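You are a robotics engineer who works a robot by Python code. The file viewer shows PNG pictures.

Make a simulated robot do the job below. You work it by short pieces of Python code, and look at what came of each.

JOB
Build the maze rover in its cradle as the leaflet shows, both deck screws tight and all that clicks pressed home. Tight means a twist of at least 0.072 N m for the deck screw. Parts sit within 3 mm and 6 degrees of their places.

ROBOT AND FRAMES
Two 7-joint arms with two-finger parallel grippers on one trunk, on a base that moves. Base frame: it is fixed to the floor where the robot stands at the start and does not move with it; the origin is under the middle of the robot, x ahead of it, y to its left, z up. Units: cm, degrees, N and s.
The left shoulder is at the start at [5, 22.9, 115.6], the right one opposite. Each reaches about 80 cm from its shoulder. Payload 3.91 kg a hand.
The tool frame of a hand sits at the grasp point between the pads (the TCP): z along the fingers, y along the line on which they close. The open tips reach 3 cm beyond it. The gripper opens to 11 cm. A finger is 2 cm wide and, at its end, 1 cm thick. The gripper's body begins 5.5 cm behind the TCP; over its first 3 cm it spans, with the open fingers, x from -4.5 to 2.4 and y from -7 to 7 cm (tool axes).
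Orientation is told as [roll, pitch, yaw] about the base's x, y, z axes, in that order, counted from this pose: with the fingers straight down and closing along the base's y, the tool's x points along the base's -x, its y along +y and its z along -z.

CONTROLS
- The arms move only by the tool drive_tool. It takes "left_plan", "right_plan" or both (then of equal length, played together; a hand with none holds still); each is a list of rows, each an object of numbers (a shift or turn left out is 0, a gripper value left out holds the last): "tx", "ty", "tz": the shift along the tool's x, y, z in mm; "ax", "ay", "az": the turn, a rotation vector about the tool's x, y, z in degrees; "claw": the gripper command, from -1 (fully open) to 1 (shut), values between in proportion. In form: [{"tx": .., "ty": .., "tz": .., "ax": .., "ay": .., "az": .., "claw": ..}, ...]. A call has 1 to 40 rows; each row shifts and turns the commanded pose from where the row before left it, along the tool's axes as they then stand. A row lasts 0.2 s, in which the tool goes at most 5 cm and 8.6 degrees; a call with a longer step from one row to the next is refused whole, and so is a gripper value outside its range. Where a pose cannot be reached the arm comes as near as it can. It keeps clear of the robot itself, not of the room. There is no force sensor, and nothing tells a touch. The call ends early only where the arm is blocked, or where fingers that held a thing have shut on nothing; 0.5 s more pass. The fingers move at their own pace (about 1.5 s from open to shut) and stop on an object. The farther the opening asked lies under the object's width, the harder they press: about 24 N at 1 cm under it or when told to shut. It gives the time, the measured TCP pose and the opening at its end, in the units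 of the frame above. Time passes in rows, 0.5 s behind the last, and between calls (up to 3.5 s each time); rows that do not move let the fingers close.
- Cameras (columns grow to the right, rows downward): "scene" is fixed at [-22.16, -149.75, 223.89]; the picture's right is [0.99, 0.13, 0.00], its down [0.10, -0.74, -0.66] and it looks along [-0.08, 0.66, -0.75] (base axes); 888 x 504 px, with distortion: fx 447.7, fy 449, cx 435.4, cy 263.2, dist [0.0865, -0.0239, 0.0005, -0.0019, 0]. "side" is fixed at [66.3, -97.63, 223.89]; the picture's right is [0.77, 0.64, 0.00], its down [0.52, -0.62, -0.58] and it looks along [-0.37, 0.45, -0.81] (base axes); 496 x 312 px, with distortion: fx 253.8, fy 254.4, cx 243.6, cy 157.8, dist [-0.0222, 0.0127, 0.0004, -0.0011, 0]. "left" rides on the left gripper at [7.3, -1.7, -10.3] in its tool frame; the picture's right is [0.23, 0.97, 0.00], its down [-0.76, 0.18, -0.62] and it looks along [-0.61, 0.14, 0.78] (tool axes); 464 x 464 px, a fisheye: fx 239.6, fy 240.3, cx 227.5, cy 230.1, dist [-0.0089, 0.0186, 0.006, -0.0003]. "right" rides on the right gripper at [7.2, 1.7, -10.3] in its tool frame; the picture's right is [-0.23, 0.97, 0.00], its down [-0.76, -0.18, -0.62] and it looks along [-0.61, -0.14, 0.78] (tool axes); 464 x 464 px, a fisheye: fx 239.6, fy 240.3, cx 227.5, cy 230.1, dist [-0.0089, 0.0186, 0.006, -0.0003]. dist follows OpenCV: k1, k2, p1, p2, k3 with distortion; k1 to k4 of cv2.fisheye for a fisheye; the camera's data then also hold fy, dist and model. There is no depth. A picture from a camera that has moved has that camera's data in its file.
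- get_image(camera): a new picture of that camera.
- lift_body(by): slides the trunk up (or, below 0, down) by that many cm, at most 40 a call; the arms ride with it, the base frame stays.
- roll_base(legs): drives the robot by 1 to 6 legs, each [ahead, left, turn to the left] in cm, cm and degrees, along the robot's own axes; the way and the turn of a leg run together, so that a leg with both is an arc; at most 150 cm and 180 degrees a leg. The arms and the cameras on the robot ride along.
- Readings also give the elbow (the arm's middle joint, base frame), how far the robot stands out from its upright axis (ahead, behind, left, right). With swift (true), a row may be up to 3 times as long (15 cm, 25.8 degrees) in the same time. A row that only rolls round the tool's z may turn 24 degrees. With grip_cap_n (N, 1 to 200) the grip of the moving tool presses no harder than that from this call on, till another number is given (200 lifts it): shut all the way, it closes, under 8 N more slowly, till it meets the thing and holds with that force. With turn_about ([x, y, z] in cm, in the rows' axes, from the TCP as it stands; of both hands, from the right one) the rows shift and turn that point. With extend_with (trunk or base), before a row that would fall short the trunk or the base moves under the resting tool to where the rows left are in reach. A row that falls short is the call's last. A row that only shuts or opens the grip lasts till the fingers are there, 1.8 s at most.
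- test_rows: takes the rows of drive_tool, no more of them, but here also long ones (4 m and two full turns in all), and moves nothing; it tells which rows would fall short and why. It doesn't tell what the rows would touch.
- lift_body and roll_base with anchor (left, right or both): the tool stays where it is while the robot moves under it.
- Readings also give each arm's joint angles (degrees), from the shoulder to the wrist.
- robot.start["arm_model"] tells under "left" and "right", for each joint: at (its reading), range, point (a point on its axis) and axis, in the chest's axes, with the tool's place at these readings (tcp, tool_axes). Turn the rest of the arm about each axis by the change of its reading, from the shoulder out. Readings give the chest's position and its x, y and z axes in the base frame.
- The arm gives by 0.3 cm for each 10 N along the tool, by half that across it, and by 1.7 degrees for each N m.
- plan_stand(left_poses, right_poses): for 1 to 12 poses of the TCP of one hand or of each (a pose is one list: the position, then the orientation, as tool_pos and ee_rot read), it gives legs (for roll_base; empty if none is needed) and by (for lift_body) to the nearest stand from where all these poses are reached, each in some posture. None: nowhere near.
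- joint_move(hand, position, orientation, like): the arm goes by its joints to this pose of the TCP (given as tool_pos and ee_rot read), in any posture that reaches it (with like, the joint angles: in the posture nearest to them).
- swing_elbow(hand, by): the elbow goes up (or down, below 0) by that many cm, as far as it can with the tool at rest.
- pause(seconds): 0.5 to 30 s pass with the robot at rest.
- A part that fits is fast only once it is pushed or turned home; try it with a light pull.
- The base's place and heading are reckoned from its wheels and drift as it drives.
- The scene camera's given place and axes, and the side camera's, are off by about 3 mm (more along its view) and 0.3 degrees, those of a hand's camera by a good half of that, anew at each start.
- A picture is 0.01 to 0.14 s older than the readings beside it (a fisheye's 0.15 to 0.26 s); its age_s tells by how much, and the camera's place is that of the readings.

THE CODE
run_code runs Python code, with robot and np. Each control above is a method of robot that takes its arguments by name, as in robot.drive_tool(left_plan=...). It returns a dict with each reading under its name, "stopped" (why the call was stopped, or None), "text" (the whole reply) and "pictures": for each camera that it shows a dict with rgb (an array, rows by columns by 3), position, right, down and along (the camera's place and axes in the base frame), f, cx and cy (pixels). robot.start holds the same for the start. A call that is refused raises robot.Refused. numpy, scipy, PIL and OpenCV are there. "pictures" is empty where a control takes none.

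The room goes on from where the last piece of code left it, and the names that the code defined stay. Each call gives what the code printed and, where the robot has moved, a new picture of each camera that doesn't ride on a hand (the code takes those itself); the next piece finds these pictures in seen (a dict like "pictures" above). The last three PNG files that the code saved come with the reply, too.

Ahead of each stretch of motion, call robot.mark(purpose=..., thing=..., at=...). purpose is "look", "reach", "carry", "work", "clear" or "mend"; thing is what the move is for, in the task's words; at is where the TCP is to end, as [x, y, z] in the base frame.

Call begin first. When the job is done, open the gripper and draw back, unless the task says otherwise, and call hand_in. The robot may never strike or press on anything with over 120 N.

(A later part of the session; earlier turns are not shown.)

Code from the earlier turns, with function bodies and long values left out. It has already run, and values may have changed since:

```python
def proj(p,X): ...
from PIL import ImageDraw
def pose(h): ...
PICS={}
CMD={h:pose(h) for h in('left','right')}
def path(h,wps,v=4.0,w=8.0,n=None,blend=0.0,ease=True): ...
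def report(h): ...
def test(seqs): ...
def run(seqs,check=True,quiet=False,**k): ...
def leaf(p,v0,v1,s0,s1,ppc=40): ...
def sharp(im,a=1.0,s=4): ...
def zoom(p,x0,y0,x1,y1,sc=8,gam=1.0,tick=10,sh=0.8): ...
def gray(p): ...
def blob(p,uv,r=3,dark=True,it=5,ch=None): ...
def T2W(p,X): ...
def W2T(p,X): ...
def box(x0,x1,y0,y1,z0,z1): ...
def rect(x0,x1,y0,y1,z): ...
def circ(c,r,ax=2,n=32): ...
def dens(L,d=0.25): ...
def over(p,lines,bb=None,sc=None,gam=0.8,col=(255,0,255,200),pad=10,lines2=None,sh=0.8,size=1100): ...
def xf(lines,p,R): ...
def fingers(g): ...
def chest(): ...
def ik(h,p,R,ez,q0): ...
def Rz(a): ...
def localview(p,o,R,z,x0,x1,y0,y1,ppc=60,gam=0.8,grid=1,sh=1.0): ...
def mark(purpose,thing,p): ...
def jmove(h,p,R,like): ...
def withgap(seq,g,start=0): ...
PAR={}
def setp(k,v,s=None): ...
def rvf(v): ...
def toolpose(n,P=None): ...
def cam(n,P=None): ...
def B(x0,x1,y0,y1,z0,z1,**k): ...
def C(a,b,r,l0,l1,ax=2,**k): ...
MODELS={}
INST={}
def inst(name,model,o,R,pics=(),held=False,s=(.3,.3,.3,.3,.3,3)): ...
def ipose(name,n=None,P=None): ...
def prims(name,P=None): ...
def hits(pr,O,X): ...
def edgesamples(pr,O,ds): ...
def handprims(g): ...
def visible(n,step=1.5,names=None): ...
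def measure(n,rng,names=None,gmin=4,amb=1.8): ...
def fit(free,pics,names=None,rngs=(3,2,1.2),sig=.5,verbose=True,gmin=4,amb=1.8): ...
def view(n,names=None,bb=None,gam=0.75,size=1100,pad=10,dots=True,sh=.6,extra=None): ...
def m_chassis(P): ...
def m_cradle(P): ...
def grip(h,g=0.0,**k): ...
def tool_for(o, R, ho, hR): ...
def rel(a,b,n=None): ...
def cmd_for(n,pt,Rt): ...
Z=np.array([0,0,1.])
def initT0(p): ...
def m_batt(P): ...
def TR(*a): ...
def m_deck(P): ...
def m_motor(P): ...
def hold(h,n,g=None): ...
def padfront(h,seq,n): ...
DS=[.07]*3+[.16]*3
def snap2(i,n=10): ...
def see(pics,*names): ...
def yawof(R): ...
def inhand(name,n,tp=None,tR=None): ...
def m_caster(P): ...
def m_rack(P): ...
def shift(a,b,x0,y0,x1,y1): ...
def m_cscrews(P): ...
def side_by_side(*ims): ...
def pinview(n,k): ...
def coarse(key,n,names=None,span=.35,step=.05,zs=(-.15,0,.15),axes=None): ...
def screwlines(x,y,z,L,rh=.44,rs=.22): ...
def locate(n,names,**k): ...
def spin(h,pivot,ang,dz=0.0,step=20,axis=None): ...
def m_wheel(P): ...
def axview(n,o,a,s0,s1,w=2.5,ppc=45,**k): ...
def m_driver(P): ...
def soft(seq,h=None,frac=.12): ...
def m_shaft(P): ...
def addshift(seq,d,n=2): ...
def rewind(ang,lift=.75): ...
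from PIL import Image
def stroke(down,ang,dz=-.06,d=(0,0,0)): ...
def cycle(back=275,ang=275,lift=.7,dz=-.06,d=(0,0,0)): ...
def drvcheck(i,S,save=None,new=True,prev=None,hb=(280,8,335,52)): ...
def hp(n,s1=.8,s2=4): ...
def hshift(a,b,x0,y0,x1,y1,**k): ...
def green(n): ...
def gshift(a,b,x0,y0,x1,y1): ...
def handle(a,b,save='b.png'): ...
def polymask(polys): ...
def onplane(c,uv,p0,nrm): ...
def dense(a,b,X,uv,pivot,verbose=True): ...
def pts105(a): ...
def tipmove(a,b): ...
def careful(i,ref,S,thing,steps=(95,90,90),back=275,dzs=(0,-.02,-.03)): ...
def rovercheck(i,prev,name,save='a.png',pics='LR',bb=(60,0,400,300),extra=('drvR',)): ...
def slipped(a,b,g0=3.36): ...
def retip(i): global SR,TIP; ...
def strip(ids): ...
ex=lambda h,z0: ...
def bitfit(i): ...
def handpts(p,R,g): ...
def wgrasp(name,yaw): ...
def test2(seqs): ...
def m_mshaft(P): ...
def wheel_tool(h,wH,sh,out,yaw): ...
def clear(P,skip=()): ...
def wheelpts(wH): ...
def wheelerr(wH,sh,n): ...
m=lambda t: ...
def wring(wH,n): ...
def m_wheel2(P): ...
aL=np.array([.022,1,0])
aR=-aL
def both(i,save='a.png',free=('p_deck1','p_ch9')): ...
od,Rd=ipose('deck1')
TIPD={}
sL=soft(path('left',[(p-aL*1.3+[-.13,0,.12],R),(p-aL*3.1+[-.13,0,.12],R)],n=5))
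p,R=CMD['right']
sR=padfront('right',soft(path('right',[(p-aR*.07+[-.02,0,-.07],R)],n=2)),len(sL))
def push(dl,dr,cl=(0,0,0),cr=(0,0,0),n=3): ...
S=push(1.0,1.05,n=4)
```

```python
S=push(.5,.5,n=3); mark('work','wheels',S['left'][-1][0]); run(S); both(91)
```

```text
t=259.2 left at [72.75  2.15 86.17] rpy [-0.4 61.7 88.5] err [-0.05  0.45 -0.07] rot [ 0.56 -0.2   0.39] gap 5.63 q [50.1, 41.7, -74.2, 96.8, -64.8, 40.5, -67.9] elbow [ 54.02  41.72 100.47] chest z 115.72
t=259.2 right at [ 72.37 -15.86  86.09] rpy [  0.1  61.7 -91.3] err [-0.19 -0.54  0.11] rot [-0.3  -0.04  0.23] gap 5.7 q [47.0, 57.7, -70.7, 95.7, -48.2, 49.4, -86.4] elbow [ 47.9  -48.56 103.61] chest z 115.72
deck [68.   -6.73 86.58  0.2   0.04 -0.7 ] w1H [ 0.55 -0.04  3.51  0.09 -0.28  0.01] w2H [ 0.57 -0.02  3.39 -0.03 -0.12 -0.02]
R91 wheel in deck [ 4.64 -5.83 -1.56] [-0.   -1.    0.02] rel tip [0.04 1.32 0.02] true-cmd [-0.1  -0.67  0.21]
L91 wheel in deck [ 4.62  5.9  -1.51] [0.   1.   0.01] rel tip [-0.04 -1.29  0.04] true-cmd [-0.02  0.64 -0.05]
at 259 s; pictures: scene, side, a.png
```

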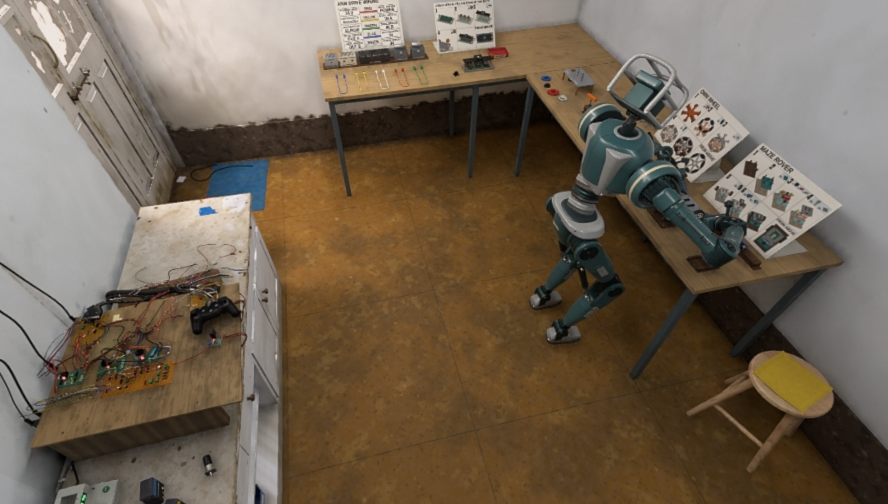

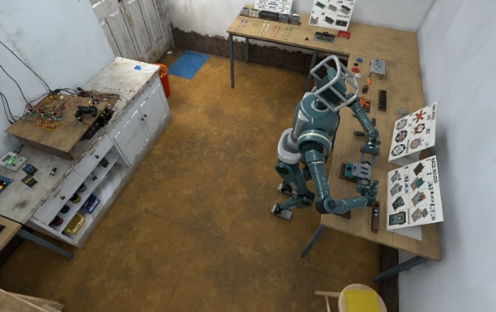

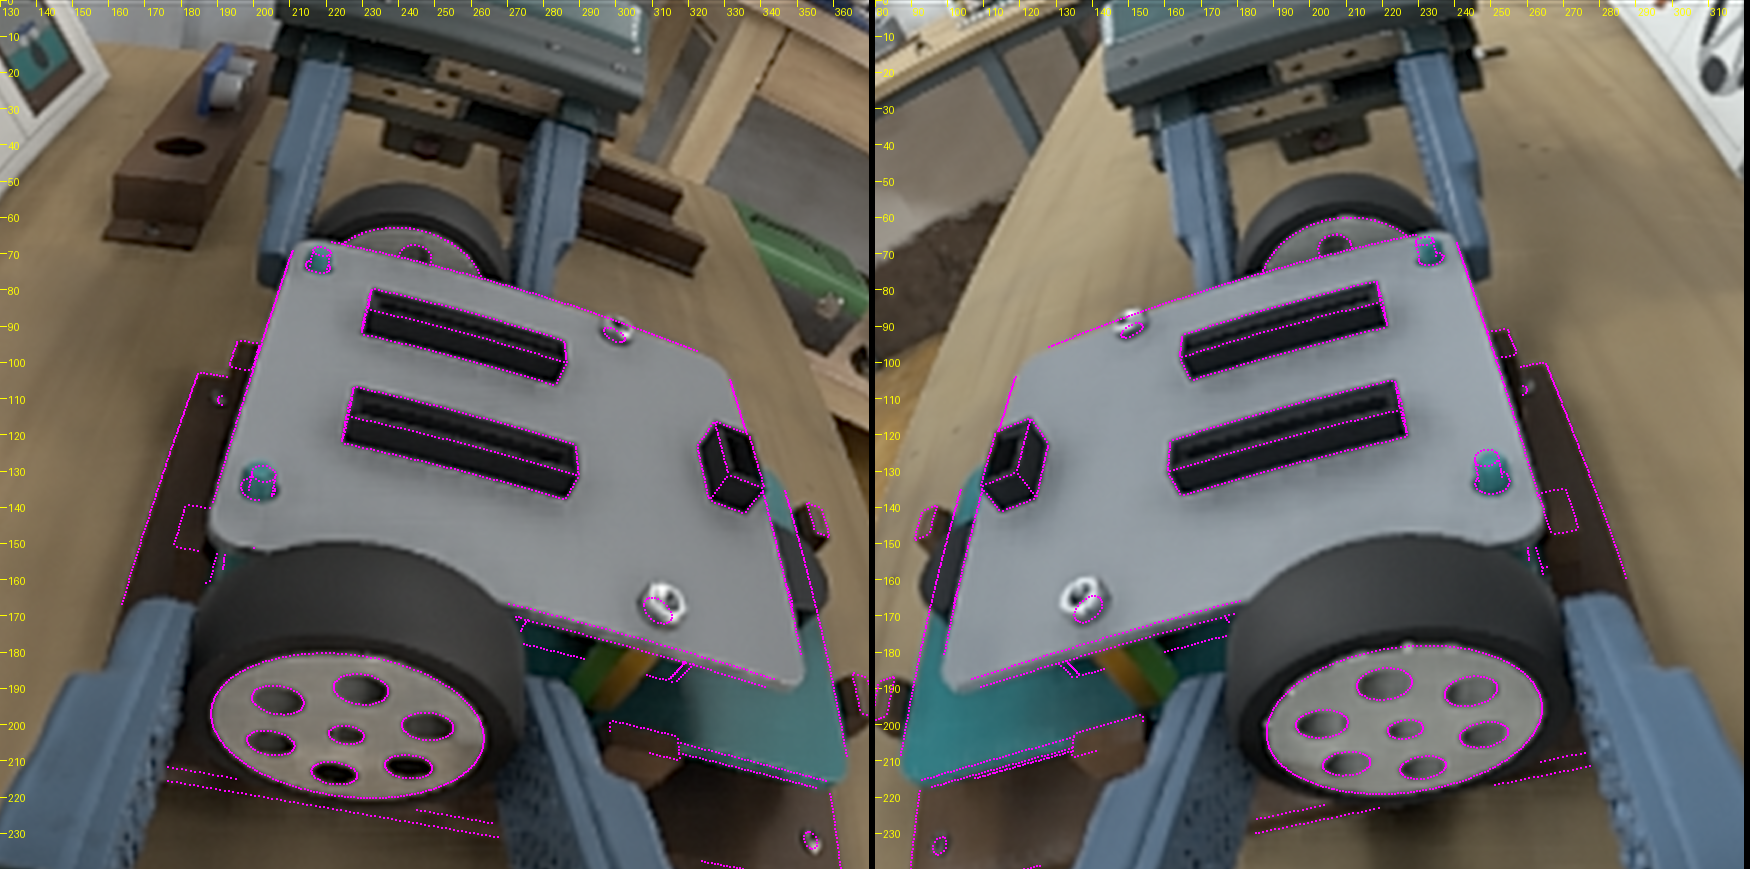

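```python
S=push(-.8,-.8,n=3); mark('work','wheels',S['left'][-1][0]); run(S); both(92)
```

```text
t=260.3 left at [72.7   2.24 86.21] rpy [-0.2 61.8 88.3] err [-0.11 -0.25 -0.03] rot [ 0.46 -0.11  0.02] gap 5.63 q [50.0, 41.8, -74.0, 96.7, -64.4, 40.9, -68.5] elbow [ 54.35  41.84 100.42] chest z 115.72
t=260.3 right at [ 72.29 -15.95  86.03] rpy [  0.2  62.3 -91.6] err [-0.25  0.17  0.05] rot [ 0.3  -0.1  -0.16] gap 5.7 q [46.4, 58.0, -70.3, 95.8, -47.6, 49.3, -87.1] elbow [ 47.84 -48.08 103.95] chest z 115.72
deck [67.96 -6.74 86.61  0.63  0.01 -0.68] w1H [ 0.55 -0.04  3.51  0.09 -0.06  0.01] w2H [ 0.57 -0.02  3.39 -0.01 -0.13 -0.03]
R92 wheel in deck [ 4.62 -5.92 -1.57] [-0.   -1.    0.01] rel tip [0.01 1.23 0.01] true-cmd [-0.15  0.03  0.14]
L92 wheel in deck [ 4.61  5.97 -1.55] [ 0.01  1.   -0.  ] rel tip [-0.04 -1.22 -0.  ] true-cmd [-0.07 -0.09 -0.02]
at 260 s; pictures: scene, side, a.png
```

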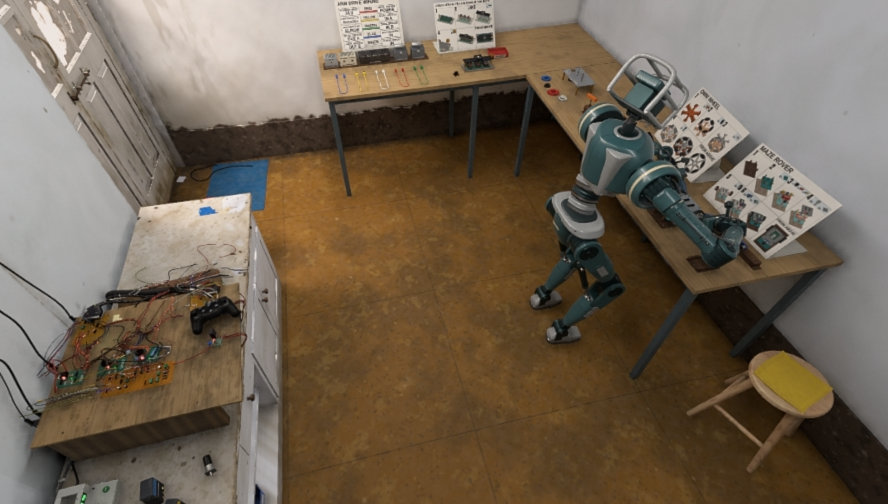

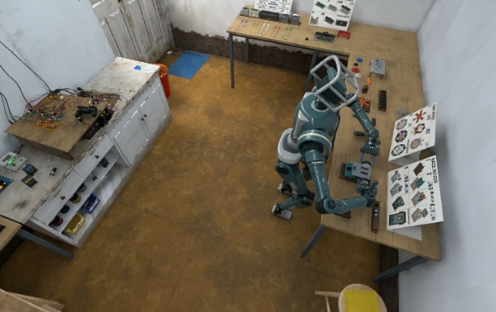

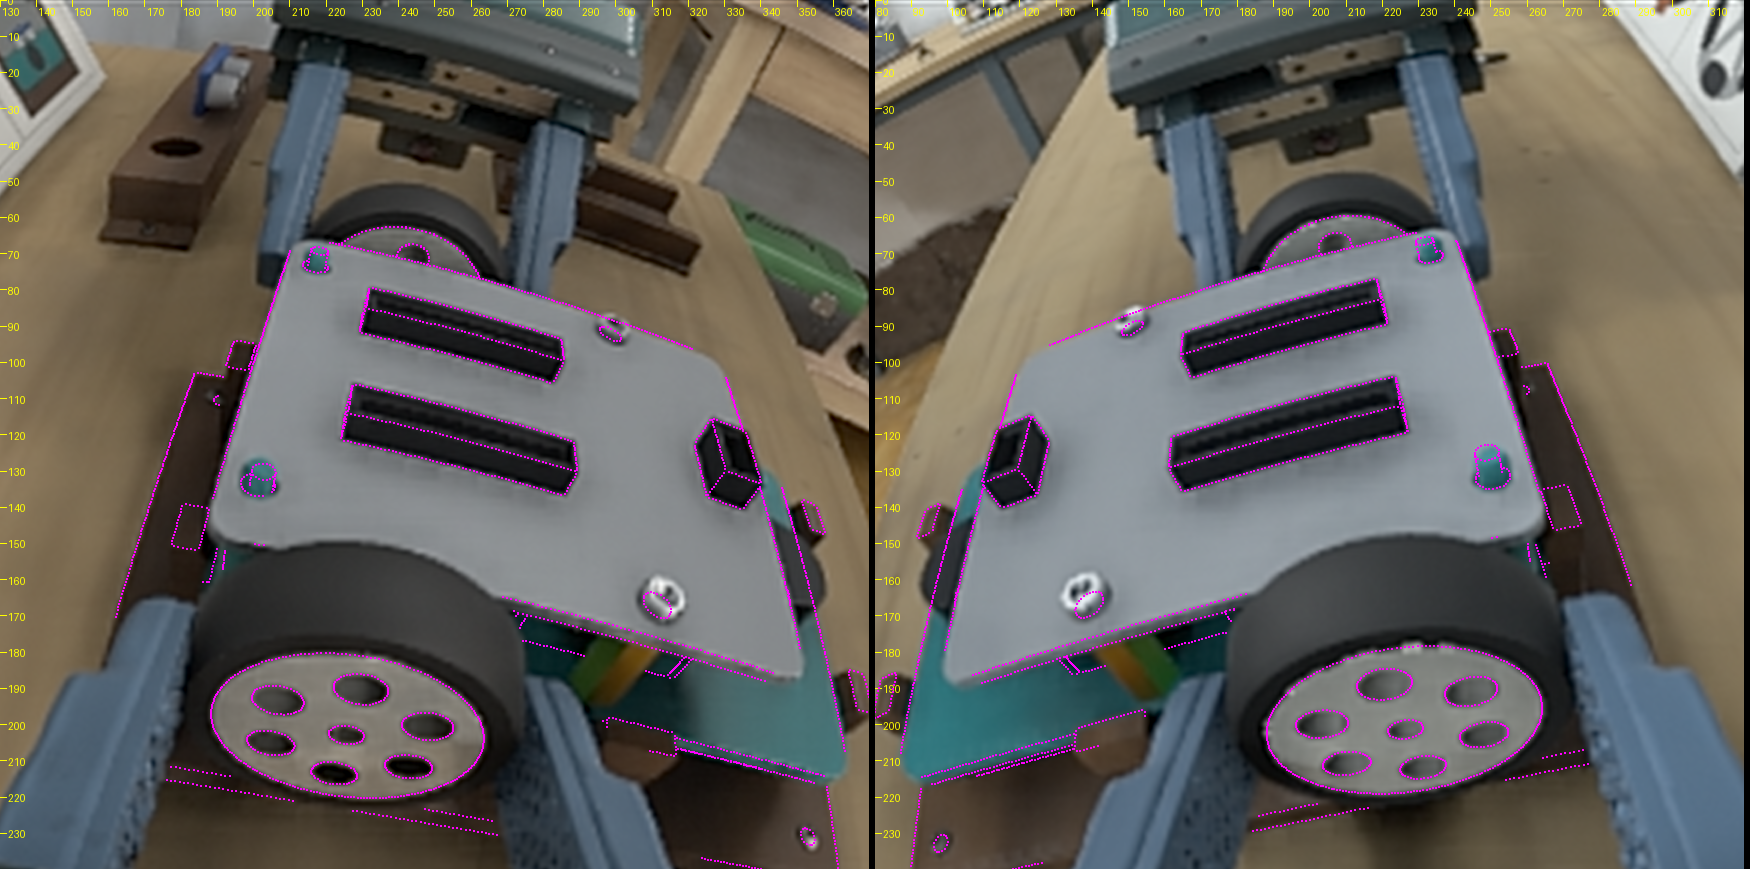

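```python
S=push(-.11,-.11,n=1); mark('work','wheels',S['left'][-1][0]); run(S); both(93)
```

```text
t=260.8 left at [72.7   2.26 86.16] rpy [-0.2 62.1 88.4] err [-0.12 -0.35 -0.08] rot [ 0.16 -0.1   0.12] gap 5.63 q [49.7, 41.9, -73.8, 96.7, -64.1, 40.8, -68.8] elbow [ 54.27  42.04 100.26] chest z 115.72
t=260.8 right at [ 72.31 -15.94  86.02] rpy [  0.2  62.4 -91.4] err [-0.23  0.29  0.04] rot [ 0.4  -0.1   0.04] gap 5.7 q [46.3, 57.9, -70.2, 95.6, -47.5, 49.4, -87.2] elbow [ 47.82 -48.36 103.9 ] chest z 115.72
deck [67.96 -6.73 86.6   0.48  0.03 -0.64] w1H [ 0.55 -0.04  3.51  0.11 -0.03  0.01] w2H [ 0.57 -0.02  3.39  0.02 -0.12  0.05]
R93 wheel in deck [ 4.62 -5.92 -1.58] [-0.   -1.    0.01] rel tip [0.01 1.23 0.  ] true-cmd [-0.14  0.14  0.14]
L93 wheel in deck [ 4.61  5.99 -1.56] [ 0.01  1.   -0.  ] rel tip [-0.05 -1.2  -0.  ] true-cmd [-0.08 -0.17 -0.07]
at 261 s; pictures: scene, side, a.png
```

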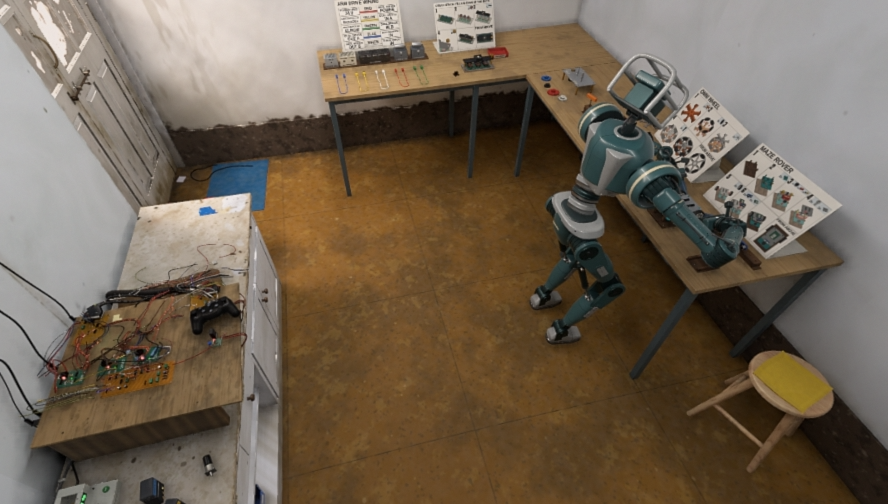

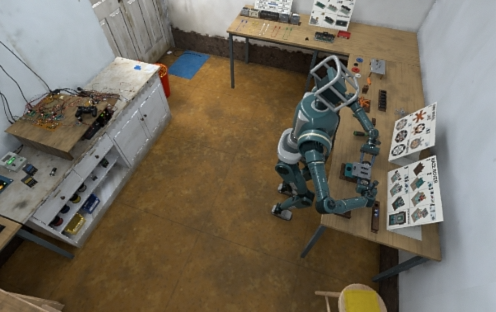

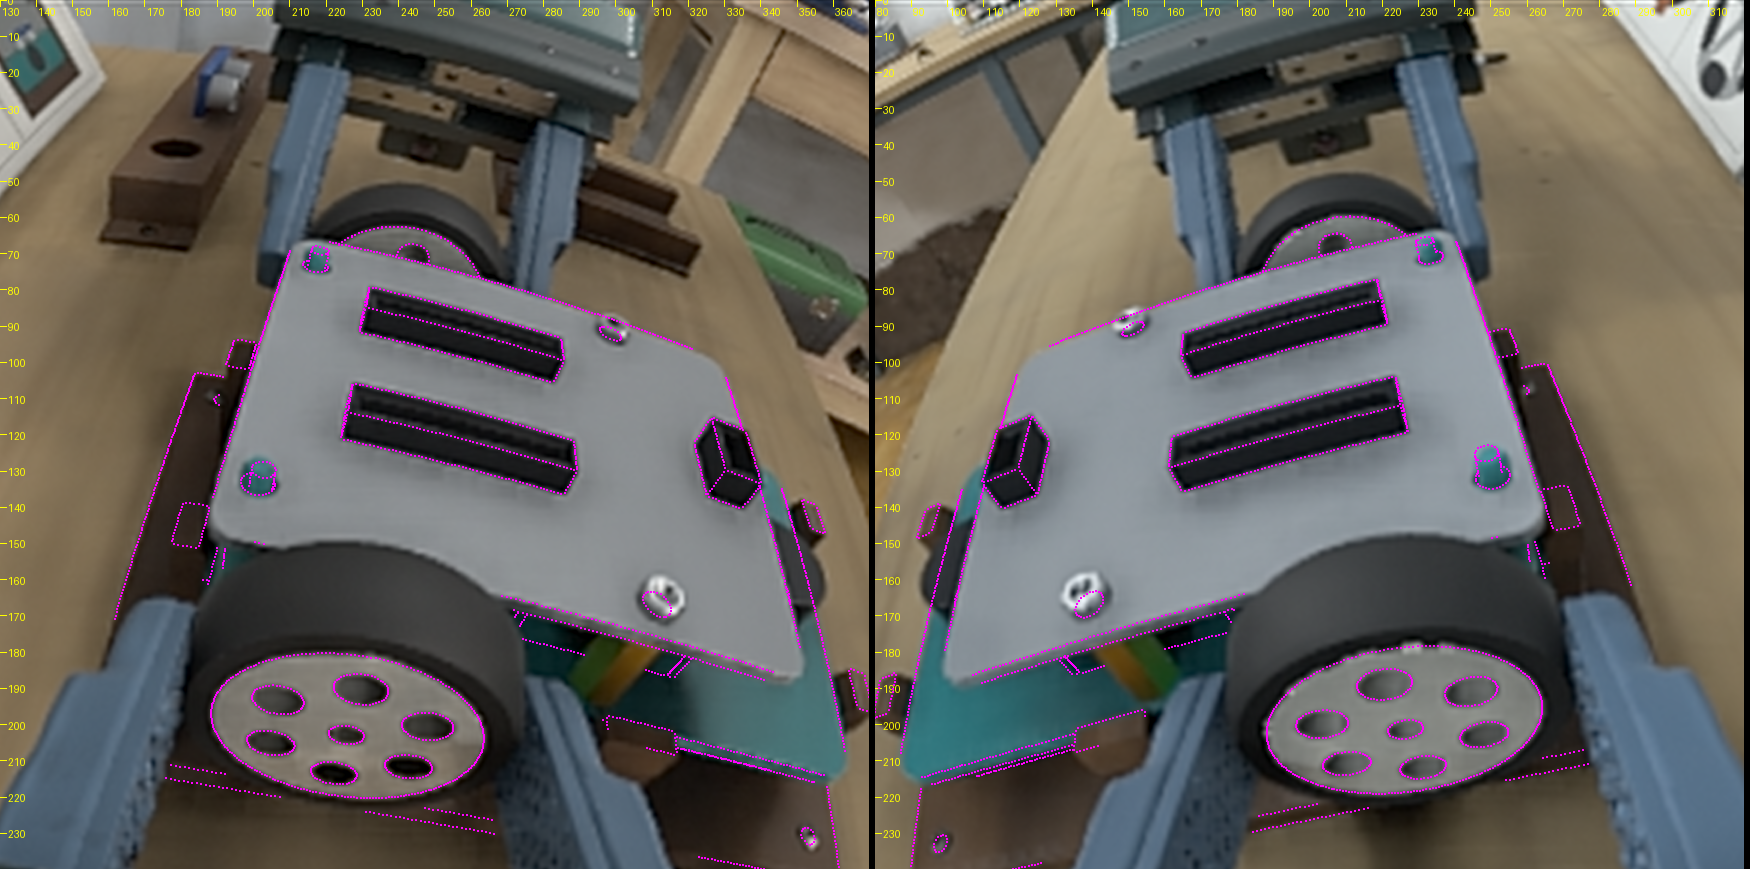

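```python
def bestviews(X,k=8):
    out=[]
    for n,p in PICS.items():
        if 'hand' not in p: continue
        if 'd_'+n not in PAR: setp('d_'+n,np.zeros(6),DS)
        c=cam(n); u=proj(c,np.array(X,float)); d=np.linalg.norm(c['position']-X)
        lim=(228+(u[0]-60)*.16) if p['hand']=='left' else (228+(400-u[0])*.15)
        if 10<u[0]<454 and 8<u[1]<lim and np.hypot(u[0]-228,u[1]-230)<265: out.append((round(d,1),n,u.round(),((c['position']-X)/d).round(2)))
    out.sort(key=lambda x:x[0]); return out[:k]
for X in((81,-32.5,83.4),(65,51,81)):
    print(X); [print('  ',b) for b in bestviews(X,16)]
```

```text
(81, -32.5, 83.4)
   (np.float64(12.6), 'R32', array([198., 115.]), array([0.16, 0.15, 0.97]))
   (np.float64(12.7), 'R42', array([179.,  54.]), array([ 0.17, -0.11,  0.98]))
   (np.float64(12.8), 'R31', array([198., 115.]), array([0.16, 0.15, 0.98]))
   (np.float64(13.4), 'R41', array([184.,  58.]), array([ 0.15, -0.09,  0.98]))
   (np.float64(14.5), 'R30', array([197., 113.]), array([0.16, 0.15, 0.98]))
   (np.float64(19.6), 'R19', array([238., 243.]), array([0.12, 0.66, 0.75]))
   (np.float64(33.5), 'R4', array([205., 254.]), array([-0.66,  0.25,  0.71]))
   (np.float64(33.5), 'R5', array([205., 254.]), array([-0.66,  0.24,  0.71]))
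   (np.float64(33.5), 'R6', array([206., 254.]), array([-0.66,  0.24,  0.71]))
   (np.float64(37.0), 'R79', array([384.,  26.]), array([-0.17,  0.55,  0.82]))
   (np.float64(37.2), 'R76', array([382.,  22.]), array([-0.17,  0.54,  0.82]))
   (np.float64(37.6), 'R80', array([381.,  31.]), array([-0.17,  0.55,  0.82]))
   (np.float64(41.0), 'R67', array([ 60., 126.]), array([-0.47,  0.42,  0.77]))
   (np.float64(41.0), 'R68', array([ 59., 126.]), array([-0.47,  0.42,  0.77]))
   (np.float64(41.1), 'R66', array([ 60., 126.]), array([-0.47,  0.42,  0.77]))
   (np.float64(42.8), 'R1', array([106., 187.]), array([-0.27,  0.56,  0.78]))
(65, 51, 81)
   (np.float64(26.9), 'L83', array([449., 202.]), array([ 0.01, -0.85,  0.53]))
   (np.float64(29.0), 'L22', array([431., 178.]), array([ 0.03, -0.79,  0.61]))
   (np.float64(29.0), 'L24', array([432., 177.]), array([ 0.03, -0.79,  0.61]))
   (np.float64(29.0), 'L25', array([432., 178.]), array([ 0.03, -0.79,  0.61]))
   (np.float64(29.0), 'L26', array([432., 178.]), array([ 0.03, -0.79,  0.61]))
   (np.float64(29.0), 'L27', array([432., 178.]), array([ 0.03, -0.79,  0.61]))
   (np.float64(29.0), 'L28', array([432., 178.]), array([ 0.03, -0.79,  0.61]))
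   (np.float64(29.1), 'L23', array([432., 178.]), array([ 0.03, -0.79,  0.61]))
   (np.float64(29.1), 'L29', array([431., 178.]), array([ 0.03, -0.79,  0.61]))
   (np.float64(29.1), 'L30', array([432., 178.]), array([ 0.03, -0.79,  0.61]))
   (np.float64(29.1), 'L31', array([431., 178.]), array([ 0.03, -0.79,  0.61]))
   (np.float64(29.1), 'L32', array([431., 178.]), array([ 0.03, -0.79,  0.61]))
   (np.float64(29.1), 'L33', array([432., 178.]), array([ 0.03, -0.79,  0.61]))
   (np.float64(29.1), 'L34', array([431., 178.]), array([ 0.03, -0.79,  0.61]))
   (np.float64(29.1), 'L35', array([431., 178.]), array([ 0.03, -0.79,  0.61]))
   (np.float64(29.1), 'L36', array([432., 178.]), array([ 0.03, -0.79,  0.61]))
at 261 s; pictures: none, as the robot has not moved
```

```python
def crop(n,X,half,size=460,gam=.7,extra=None,dots=False,names=None):
    c=cam(n); u=proj(c,np.array(X,float)); r=half*240/np.linalg.norm(c['position']-X); bb=np.round(np.r_[u-r,u+r])
    sc=size/(bb[2]-bb[0]); im=zoom(PICS[n],*bb,sc,gam); d=ImageDraw.Draw(im); d.text((5,size-14),n,fill=(255,255,255))
    if dots:
        for x,y in (visible(n,1.0,names)['uv']-bb[:2])*sc: d.rectangle([x-.5,y-.5,x+.5,y+.5],fill=(255,0,255))
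    for L in extra or []: d.line([tuple(x) for x in (proj(c,dens(L))-bb[:2])*sc],fill=(255,255,0))
    return im.crop((0,0,size,size))
def grid(ims,nc=4):
    w,h=ims[0].size; W=Image.new('RGB',(w*nc,h*((len(ims)+nc-1)//nc)))
    for j,m in enumerate(ims): W.paste(m,(w*(j%nc),h*(j//nc)))
    return W
XS=np.array((80.7,-32.5,83.4)); XB=np.array((65,51,81.))
grid([crop(n,XS,4) for n in('R32','R42','R19','R4','R80','R68','L68','L93')]).save('a.png')
print([b[1] for b in bestviews(XB,100)])
grid([crop(n,XB,5.5) for n in('L1b','L7','L22','L85','R85','R82','L45','L1') if n in PICS]).save('b.png')
print([b[:3] for b in bestviews(np.array((92,-17,90)),10)]); print([b[:3] for b in bestviews(np.array((92,-33,90)),10)])
```

```text
['L83', 'L22', 'L24', 'L25', 'L26', 'L27', 'L28', 'L23', 'L29', 'L30', 'L31', 'L32', 'L33', 'L34', 'L35', 'L36', 'L37', 'L38', 'L39', 'L40', 'L41', 'L42', 'L43', 'L44', 'L45', 'L7', 'L85', 'L1b', 'R49', 'R50', 'R82', 'R81', 'R48', 'R90', 'R91', 'R92', 'R93', 'R89', 'R88', 'R87', 'R86', 'R85']
[(np.float64(19.0), 'R3', array([290., 126.])), (np.float64(34.1), 'R71', array([ 23., 106.])), (np.float64(34.2), 'R69', array([ 22., 105.])), (np.float64(34.2), 'R70', array([ 23., 107.])), (np.float64(34.2), 'R72', array([ 24., 105.])), (np.float64(35.1), 'R74', array([ 28., 141.])), (np.float64(35.1), 'R75', array([ 28., 139.])), (np.float64(35.3), 'R77', array([ 28., 141.])), (np.float64(36.1), 'R1', array([207., 245.])), (np.float64(39.5), 'R66', array([101., 247.]))]
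[(np.float64(11.8), 'R30', array([449., 122.])), (np.float64(22.4), 'R3', array([105., 172.])), (np.float64(42.8), 'R1', array([120., 260.])), (np.float64(43.3), 'R66', array([ 21., 198.])), (np.float64(43.3), 'R67', array([ 21., 198.])), (np.float64(43.3), 'R68', array([ 21., 198.])), (np.float64(50.1), 'R55', array([ 50., 264.])), (np.float64(50.1), 'R56', array([ 50., 264.]))]
at 261 s; pictures: a.png, b.png
```

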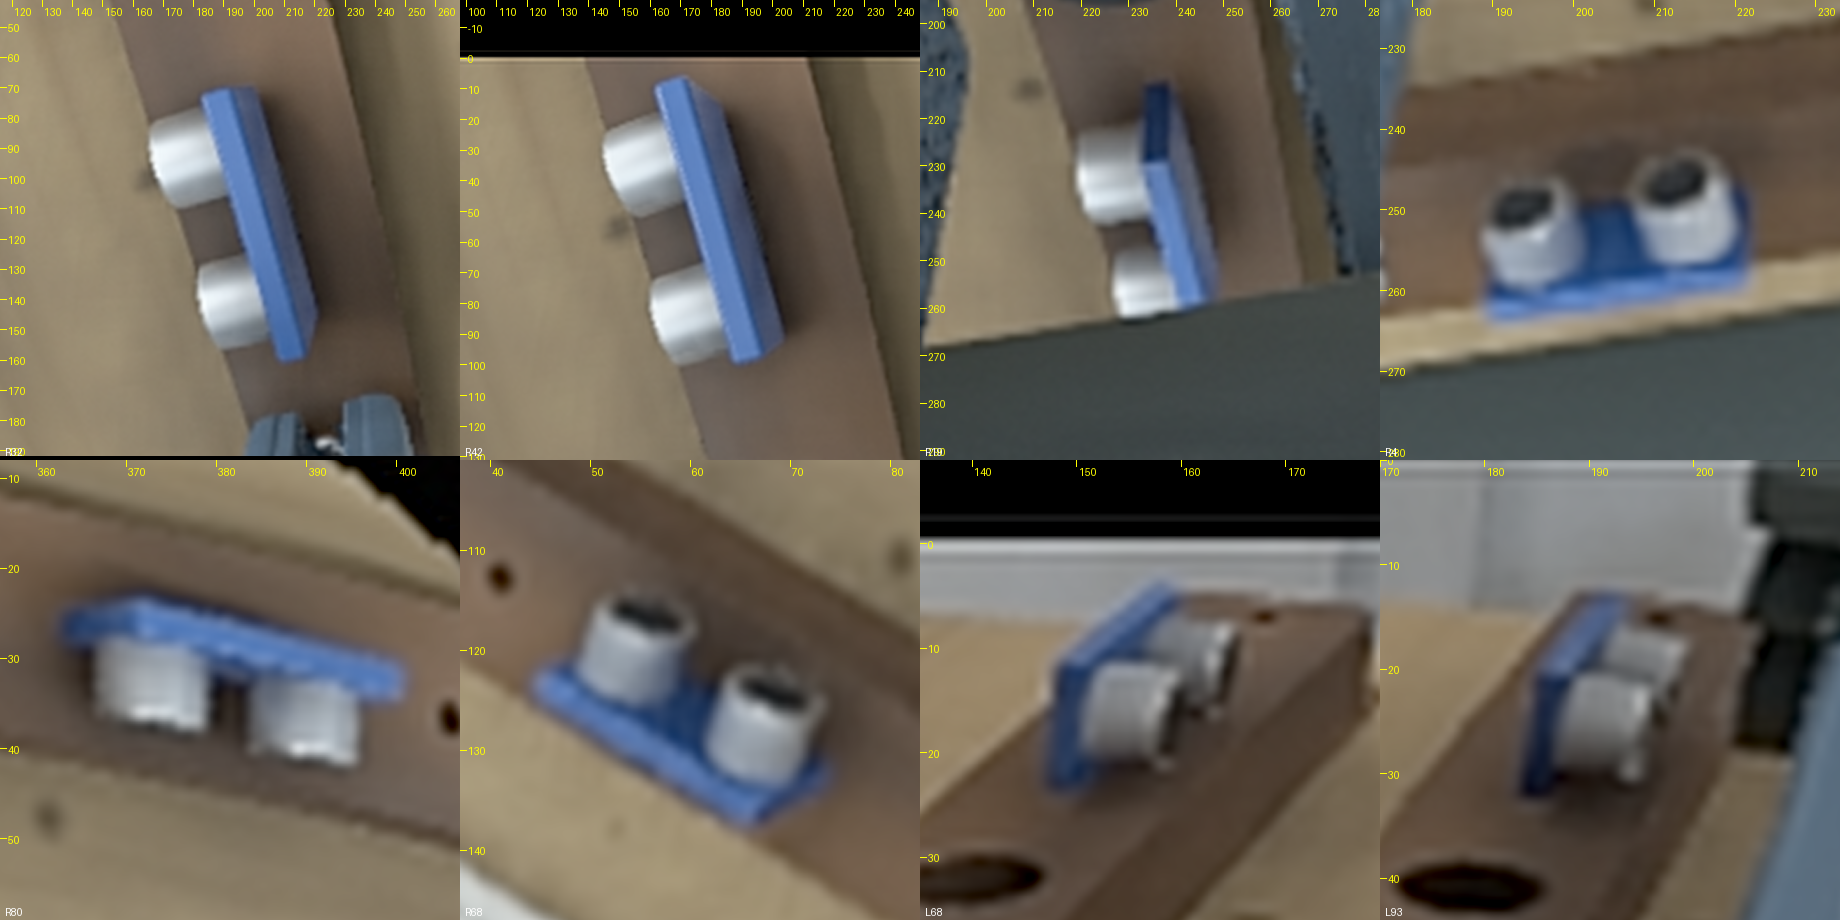

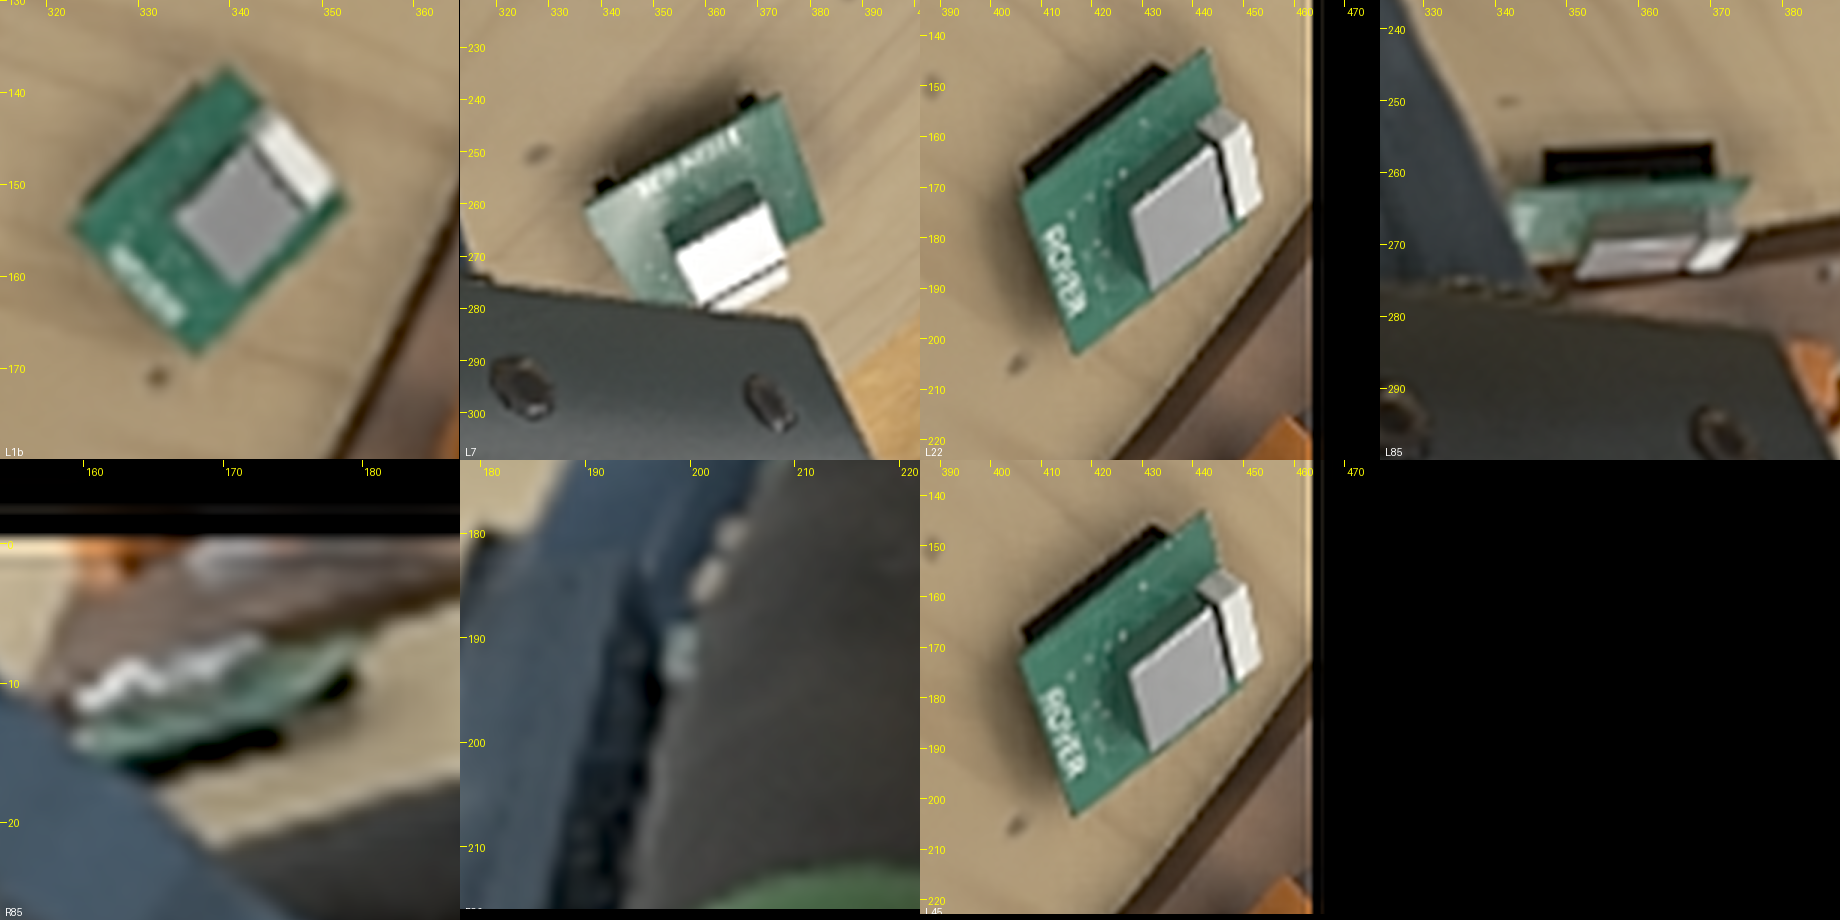

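```python
A=TR(('L1b',(322.6,154.3)),('L22',(405.7,171.5)),('L7',(374.5,239.2))); Bq=TR(('L1b',(339.7,137.0)),('L22',(442.7,142.3)),('L85',(375.5,260.5)),('L7',(382.5,263.8))); Cq=TR(('L1b',(336.3,168.8)),('L22',(416.3,203.5)),('L7',(336.8,260)))
print(np.linalg.norm(A-Bq),np.linalg.norm(A-Cq),(Bq+Cq)/2)
xb=(A-Bq); xb[2]=0; xb/=np.linalg.norm(xb); Rb=np.c_[xb,np.cross(Z,xb),Z]; ob=(Bq+Cq)/2; print(np.degrees(np.arctan2(xb[1],xb[0])))
for q in [(('L1b',(333.7,153.2)),('L22',(427.3,174.0)),('L7',(371.3,259.5))),(('L1b',(340.7,161.2)),('L22',(431.8,191.0)),('L7',(354,268.5))),(('L1b',(341.8,145.3)),('L22',(443.6,161.3)),('L7',(375,270.3))),(('L1b',(345.2,142.3)),('L22',(450.3,157.3)),('L85',(374.3,268.5)))]:
    print('  ->',Rb.T@(TR(*q)-ob))
zoom(PICS['R3'],20,40,330,260,6,.9).rotate(180).save('a.png')
```

```text
[66.2  47.03 81.  ] [[0.0, 0.1], [0.4, -0.1], [-0.0, -0.4]]
[61.36 49.25 80.96] [[0.4, -0.4], [-0.3, 0.1], [-0.3, 0.5], [-0.0, -0.7]]
[68.3  51.51 80.99] [[0.1, 0.1], [-0.0, -0.2], [0.1, -0.1]]
5.325636411985491 4.947007994170028 [64.83 50.38 80.97]
-24.671396680943925
[65.   48.97 81.84] [[0.4, 0.3], [0.1, -0.1], [0.3, -0.8]]
  -> [ 0.74 -1.21  0.87]
[66.08 51.1  81.94] [[-0.0, -0.0], [-0.3, -0.1], [-0.0, 0.4]]
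  -> [0.83 1.18 0.97]
[62.83 50.   81.87] [[0.4, 0.3], [0.3, -0.1], [0.3, -1.0]]
  -> [-1.66 -1.18  0.89]
[61.93 50.49 81.79] [[0.4, 0.0], [-0.1, -1.2], [-0.8, 0.2]]
  -> [-2.68 -1.11  0.81]
at 261 s; pictures: a.png
```

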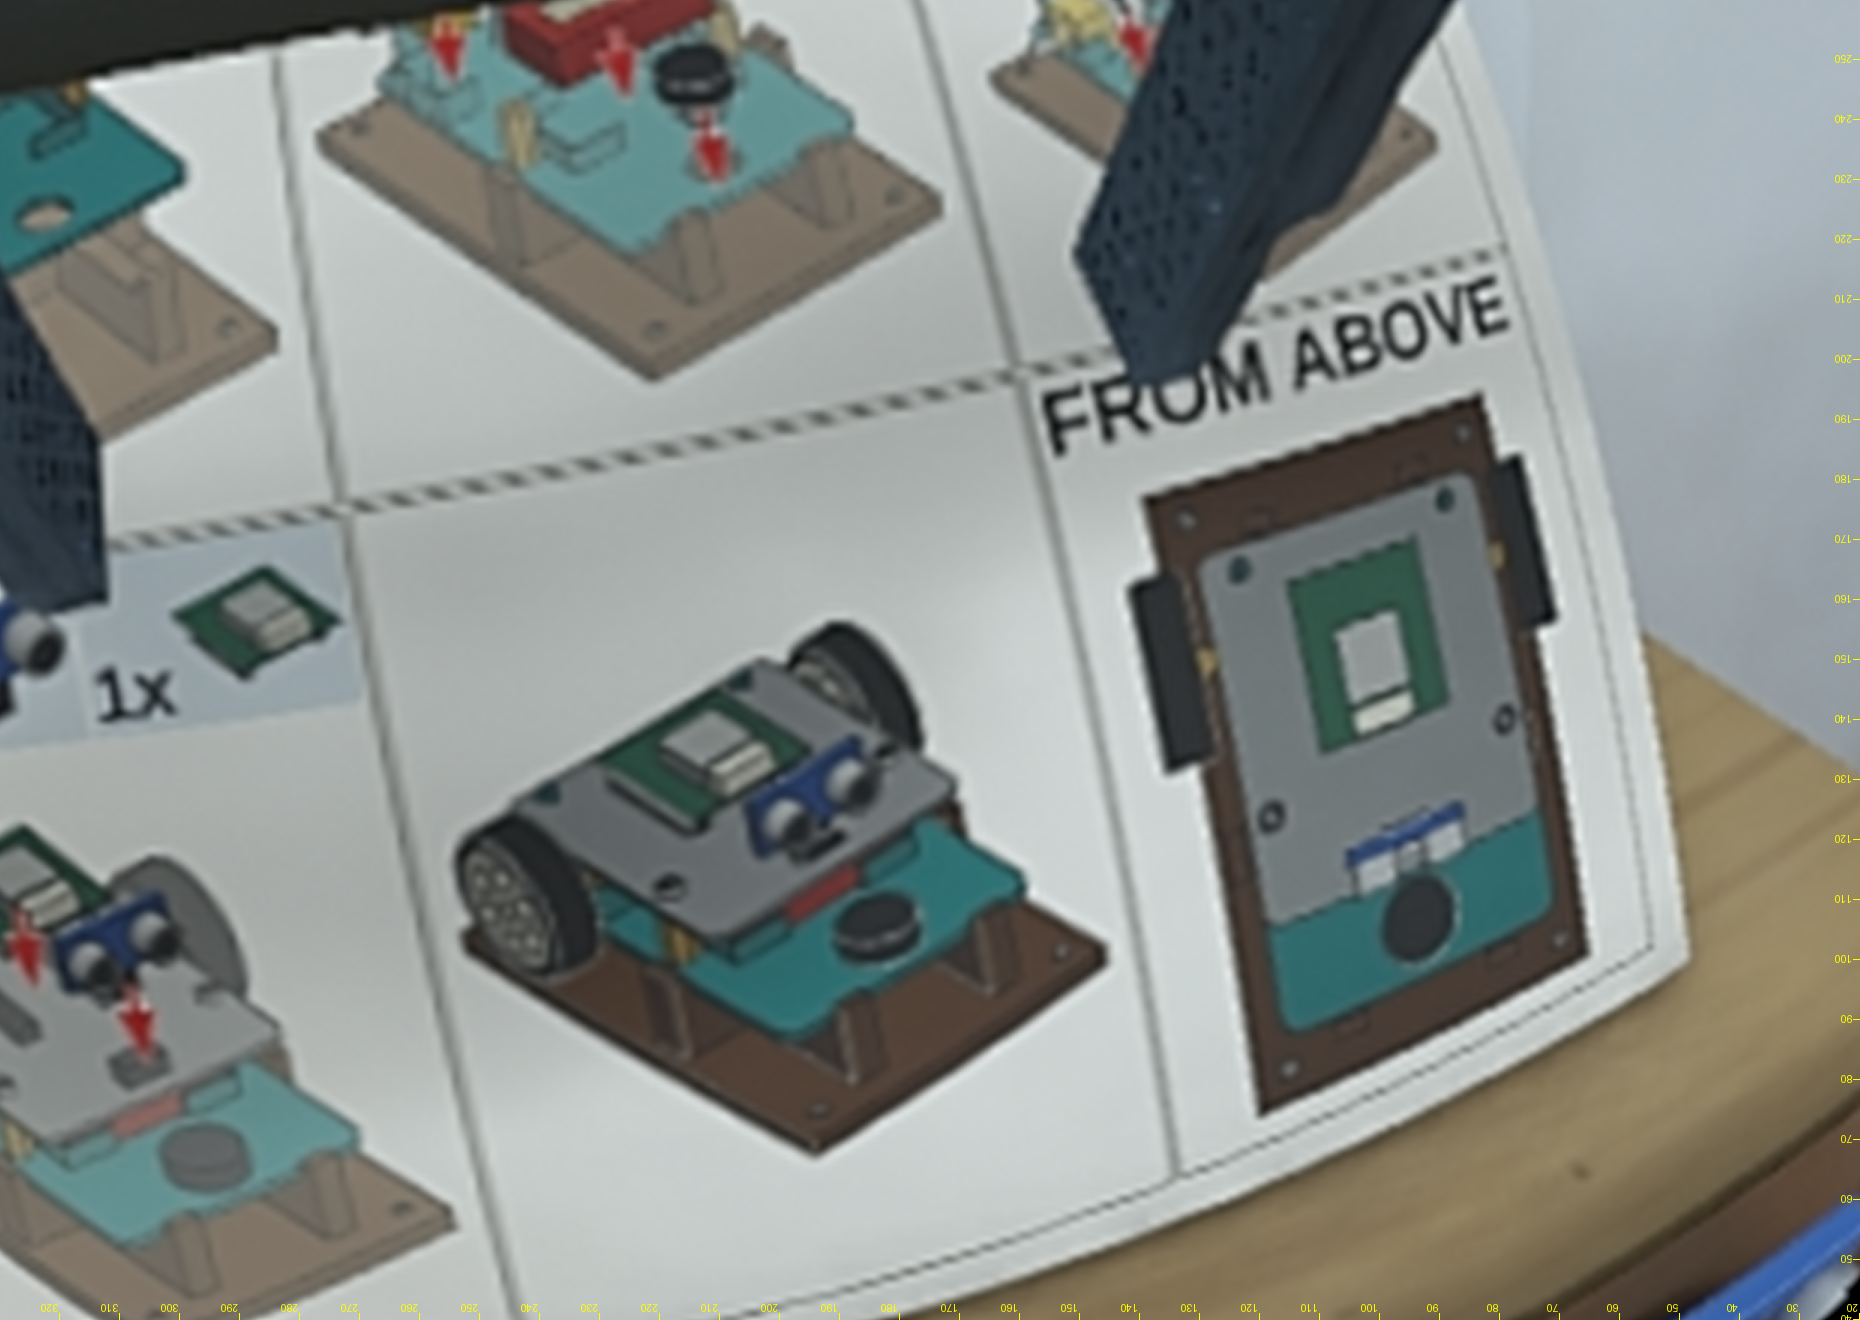

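```python
def m_board(P):
    hl,hw,zt,t,s0,s1,sw,sh,w0,w1,ww,wh,p0,p1,py,pw=P['board']  # z=0: foot of the pin strips
    return [B(-hl,hl,-hw,hw,zt-t,zt),B(s0,s1,-sw,sw,zt,zt+sh),B(w0,w1,-ww,ww,zt,zt+wh)]+[B(p0,p1,s*py-pw,s*py+pw,0,zt-t) for s in(-1,1)]
MODELS['board']=m_board; setp('board',[2.67,2.47,1.06,.17,-1.66,.8,1.2,.9,-2.68,-1.8,1.1,.82,-2,2,1.9,.25],[.1]*16)
bp=['L1b','L7','L22','L85']
inst('bd0','board',(ob[0],ob[1],79.92),Rb,bp,s=(.2,.2,.03,.01,.01,2))
for n in bp: setp('d_'+n,PAR['d_'+n],np.array(DS)*.5)
fit(['p_bd0','board']+['d_'+n for n in bp],bp,names=['bd0'],rngs=(2,1.5,1.2))
def m_sensor(P):
    t,hw,h,ye,ze,re,le,pt,pw,pl=P['sensor']  # z=0: lower edge of the plate; eyes toward -x
    return [B(-t,t,-hw,hw,0,h)]+[C(s*ye,ze,re,-t-le,-t,0) for s in(-1,1)]
MODELS['sensor']=m_sensor; setp('sensor',[.2,2.31,2.2,1.3,1.1,.8,1.2,.22,.65,.85],[.1]*10)
sp=['R32','R42','R19','R4','R80','R68','L68','L93']
inst('se0','sensor',(81.3,-32.57,82.22),ipose('rack')[1] if abs(ipose('rack')[1][0,0])>.9 else np.eye(3),sp,s=(.2,.2,.1,.5,.5,3))
keepd={n:PAR['d_'+n].copy() for n in sp}
for n in sp: setp('d_'+n,PAR['d_'+n],np.array(DS)*.4)
fit(['p_se0','sensor'],sp[:3],names=['se0'],rngs=(3,2),verbose=False)
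fit(['p_se0','sensor']+['d_'+n for n in sp],sp,names=['se0','rack'],rngs=(2,1.5,1.2))
grid([crop(n,XS,4,dots=True,names=['se0']) for n in sp]).save('a.png'); grid([crop(n,XB,4.5,dots=True,names=['bd0'],size=900) for n in bp],2).resize((1400,1400)).save('b.png')
print(ipose('se0'),ipose('bd0'))
```

```text
{'L1b': (92, 0.15), 'L7': (102, 0.09), 'L22': (129, 0.1), 'L85': (49, 0.13)}
p_bd0 [64.808 50.432 79.926 -0.    -0.     0.207] +- [0.034 0.038 0.025 0.01  0.01  0.257]
board [ 2.667  2.494  1.108  0.182 -1.66   0.759  1.182  0.822 -2.632 -1.874  1.097  0.876 -1.981  2.006  1.908  0.236] +- [0.019 0.012 0.026 0.064 0.1   0.022 0.013 0.019 0.027 0.051 0.023 0.028 0.036 0.043 0.017 0.017]
d_L1b [-0.002 -0.004  0.002  0.068  0.019 -0.006] +- [0.032 0.032 0.034 0.053 0.064 0.072]
d_L7 [ 0.005 -0.008  0.006 -0.013  0.031  0.029] +- [0.032 0.031 0.029 0.079 0.069 0.073]
d_L22 [-0.046 -0.092  0.035 -0.078  0.062  0.055] +- [0.029 0.031 0.03  0.068 0.076 0.07 ]
d_L85 [ 0.018 -0.068  0.037 -0.034  0.095 -0.197] +- [0.031 0.034 0.029 0.059 0.079 0.066]
{'R32': (325, 0.11), 'R42': (320, 0.11), 'R19': (290, 0.15), 'R4': (164, 0.18), 'R80': (64, 0.18), 'R68': (80, 0.13), 'L68': (62, 0.16), 'L93': (37, 0.1)}
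p_se0 [ 81.352 -32.556  82.151  -0.143  -3.479   0.062] +- [0.007 0.015 0.035 0.217 0.169 0.074]
sensor [0.211 2.288 2.343 1.359 1.124 0.797 1.148 0.22  0.65  0.85 ] +- [0.002 0.007 0.036 0.004 0.032 0.004 0.006 0.1   0.1   0.1  ]
d_R32 [-0.04  -0.053  0.023  0.001  0.039  0.007] +- [0.009 0.014 0.022 0.063 0.059 0.056]
d_R42 [ 0.008 -0.012 -0.013 -0.011 -0.001  0.008] +- [0.011 0.016 0.022 0.062 0.059 0.054]
d_R19 [ 0.023  0.014 -0.026  0.095 -0.007 -0.089] +- [0.007 0.01  0.019 0.062 0.061 0.046]
d_R4 [ 0.035  0.069  0.039  0.001 -0.046  0.023] +- [0.023 0.021 0.024 0.056 0.05  0.054]
d_R80 [ 0.029  0.036 -0.212 -0.069  0.021  0.057] +- [0.023 0.025 0.026 0.049 0.053 0.053]
d_R68 [ 0.04   0.021 -0.121 -0.054  0.011  0.123] +- [0.024 0.024 0.026 0.049 0.053 0.053]
d_L68 [ 0.048  0.108  0.007 -0.013 -0.103  0.158] +- [0.024 0.027 0.025 0.051 0.062 0.042]
d_L93 [ 0.033  0.155  0.028  0.111 -0.078 -0.016] +- [0.024 0.028 0.026 0.055 0.063 0.044]
(array([ 81.35, -32.56,  82.15]), array([[ 1.  ,  0.01, -0.06],
       [-0.01,  1.  ,  0.  ],
       [ 0.06, -0.  ,  1.  ]])) (array([64.81, 50.43, 79.93]), array([[ 0.91,  0.41, -0.  ],
       [-0.41,  0.91,  0.  ],
       [ 0.  ,  0.  ,  1.  ]]))
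at 261 s; pictures: a.png, b.png
```

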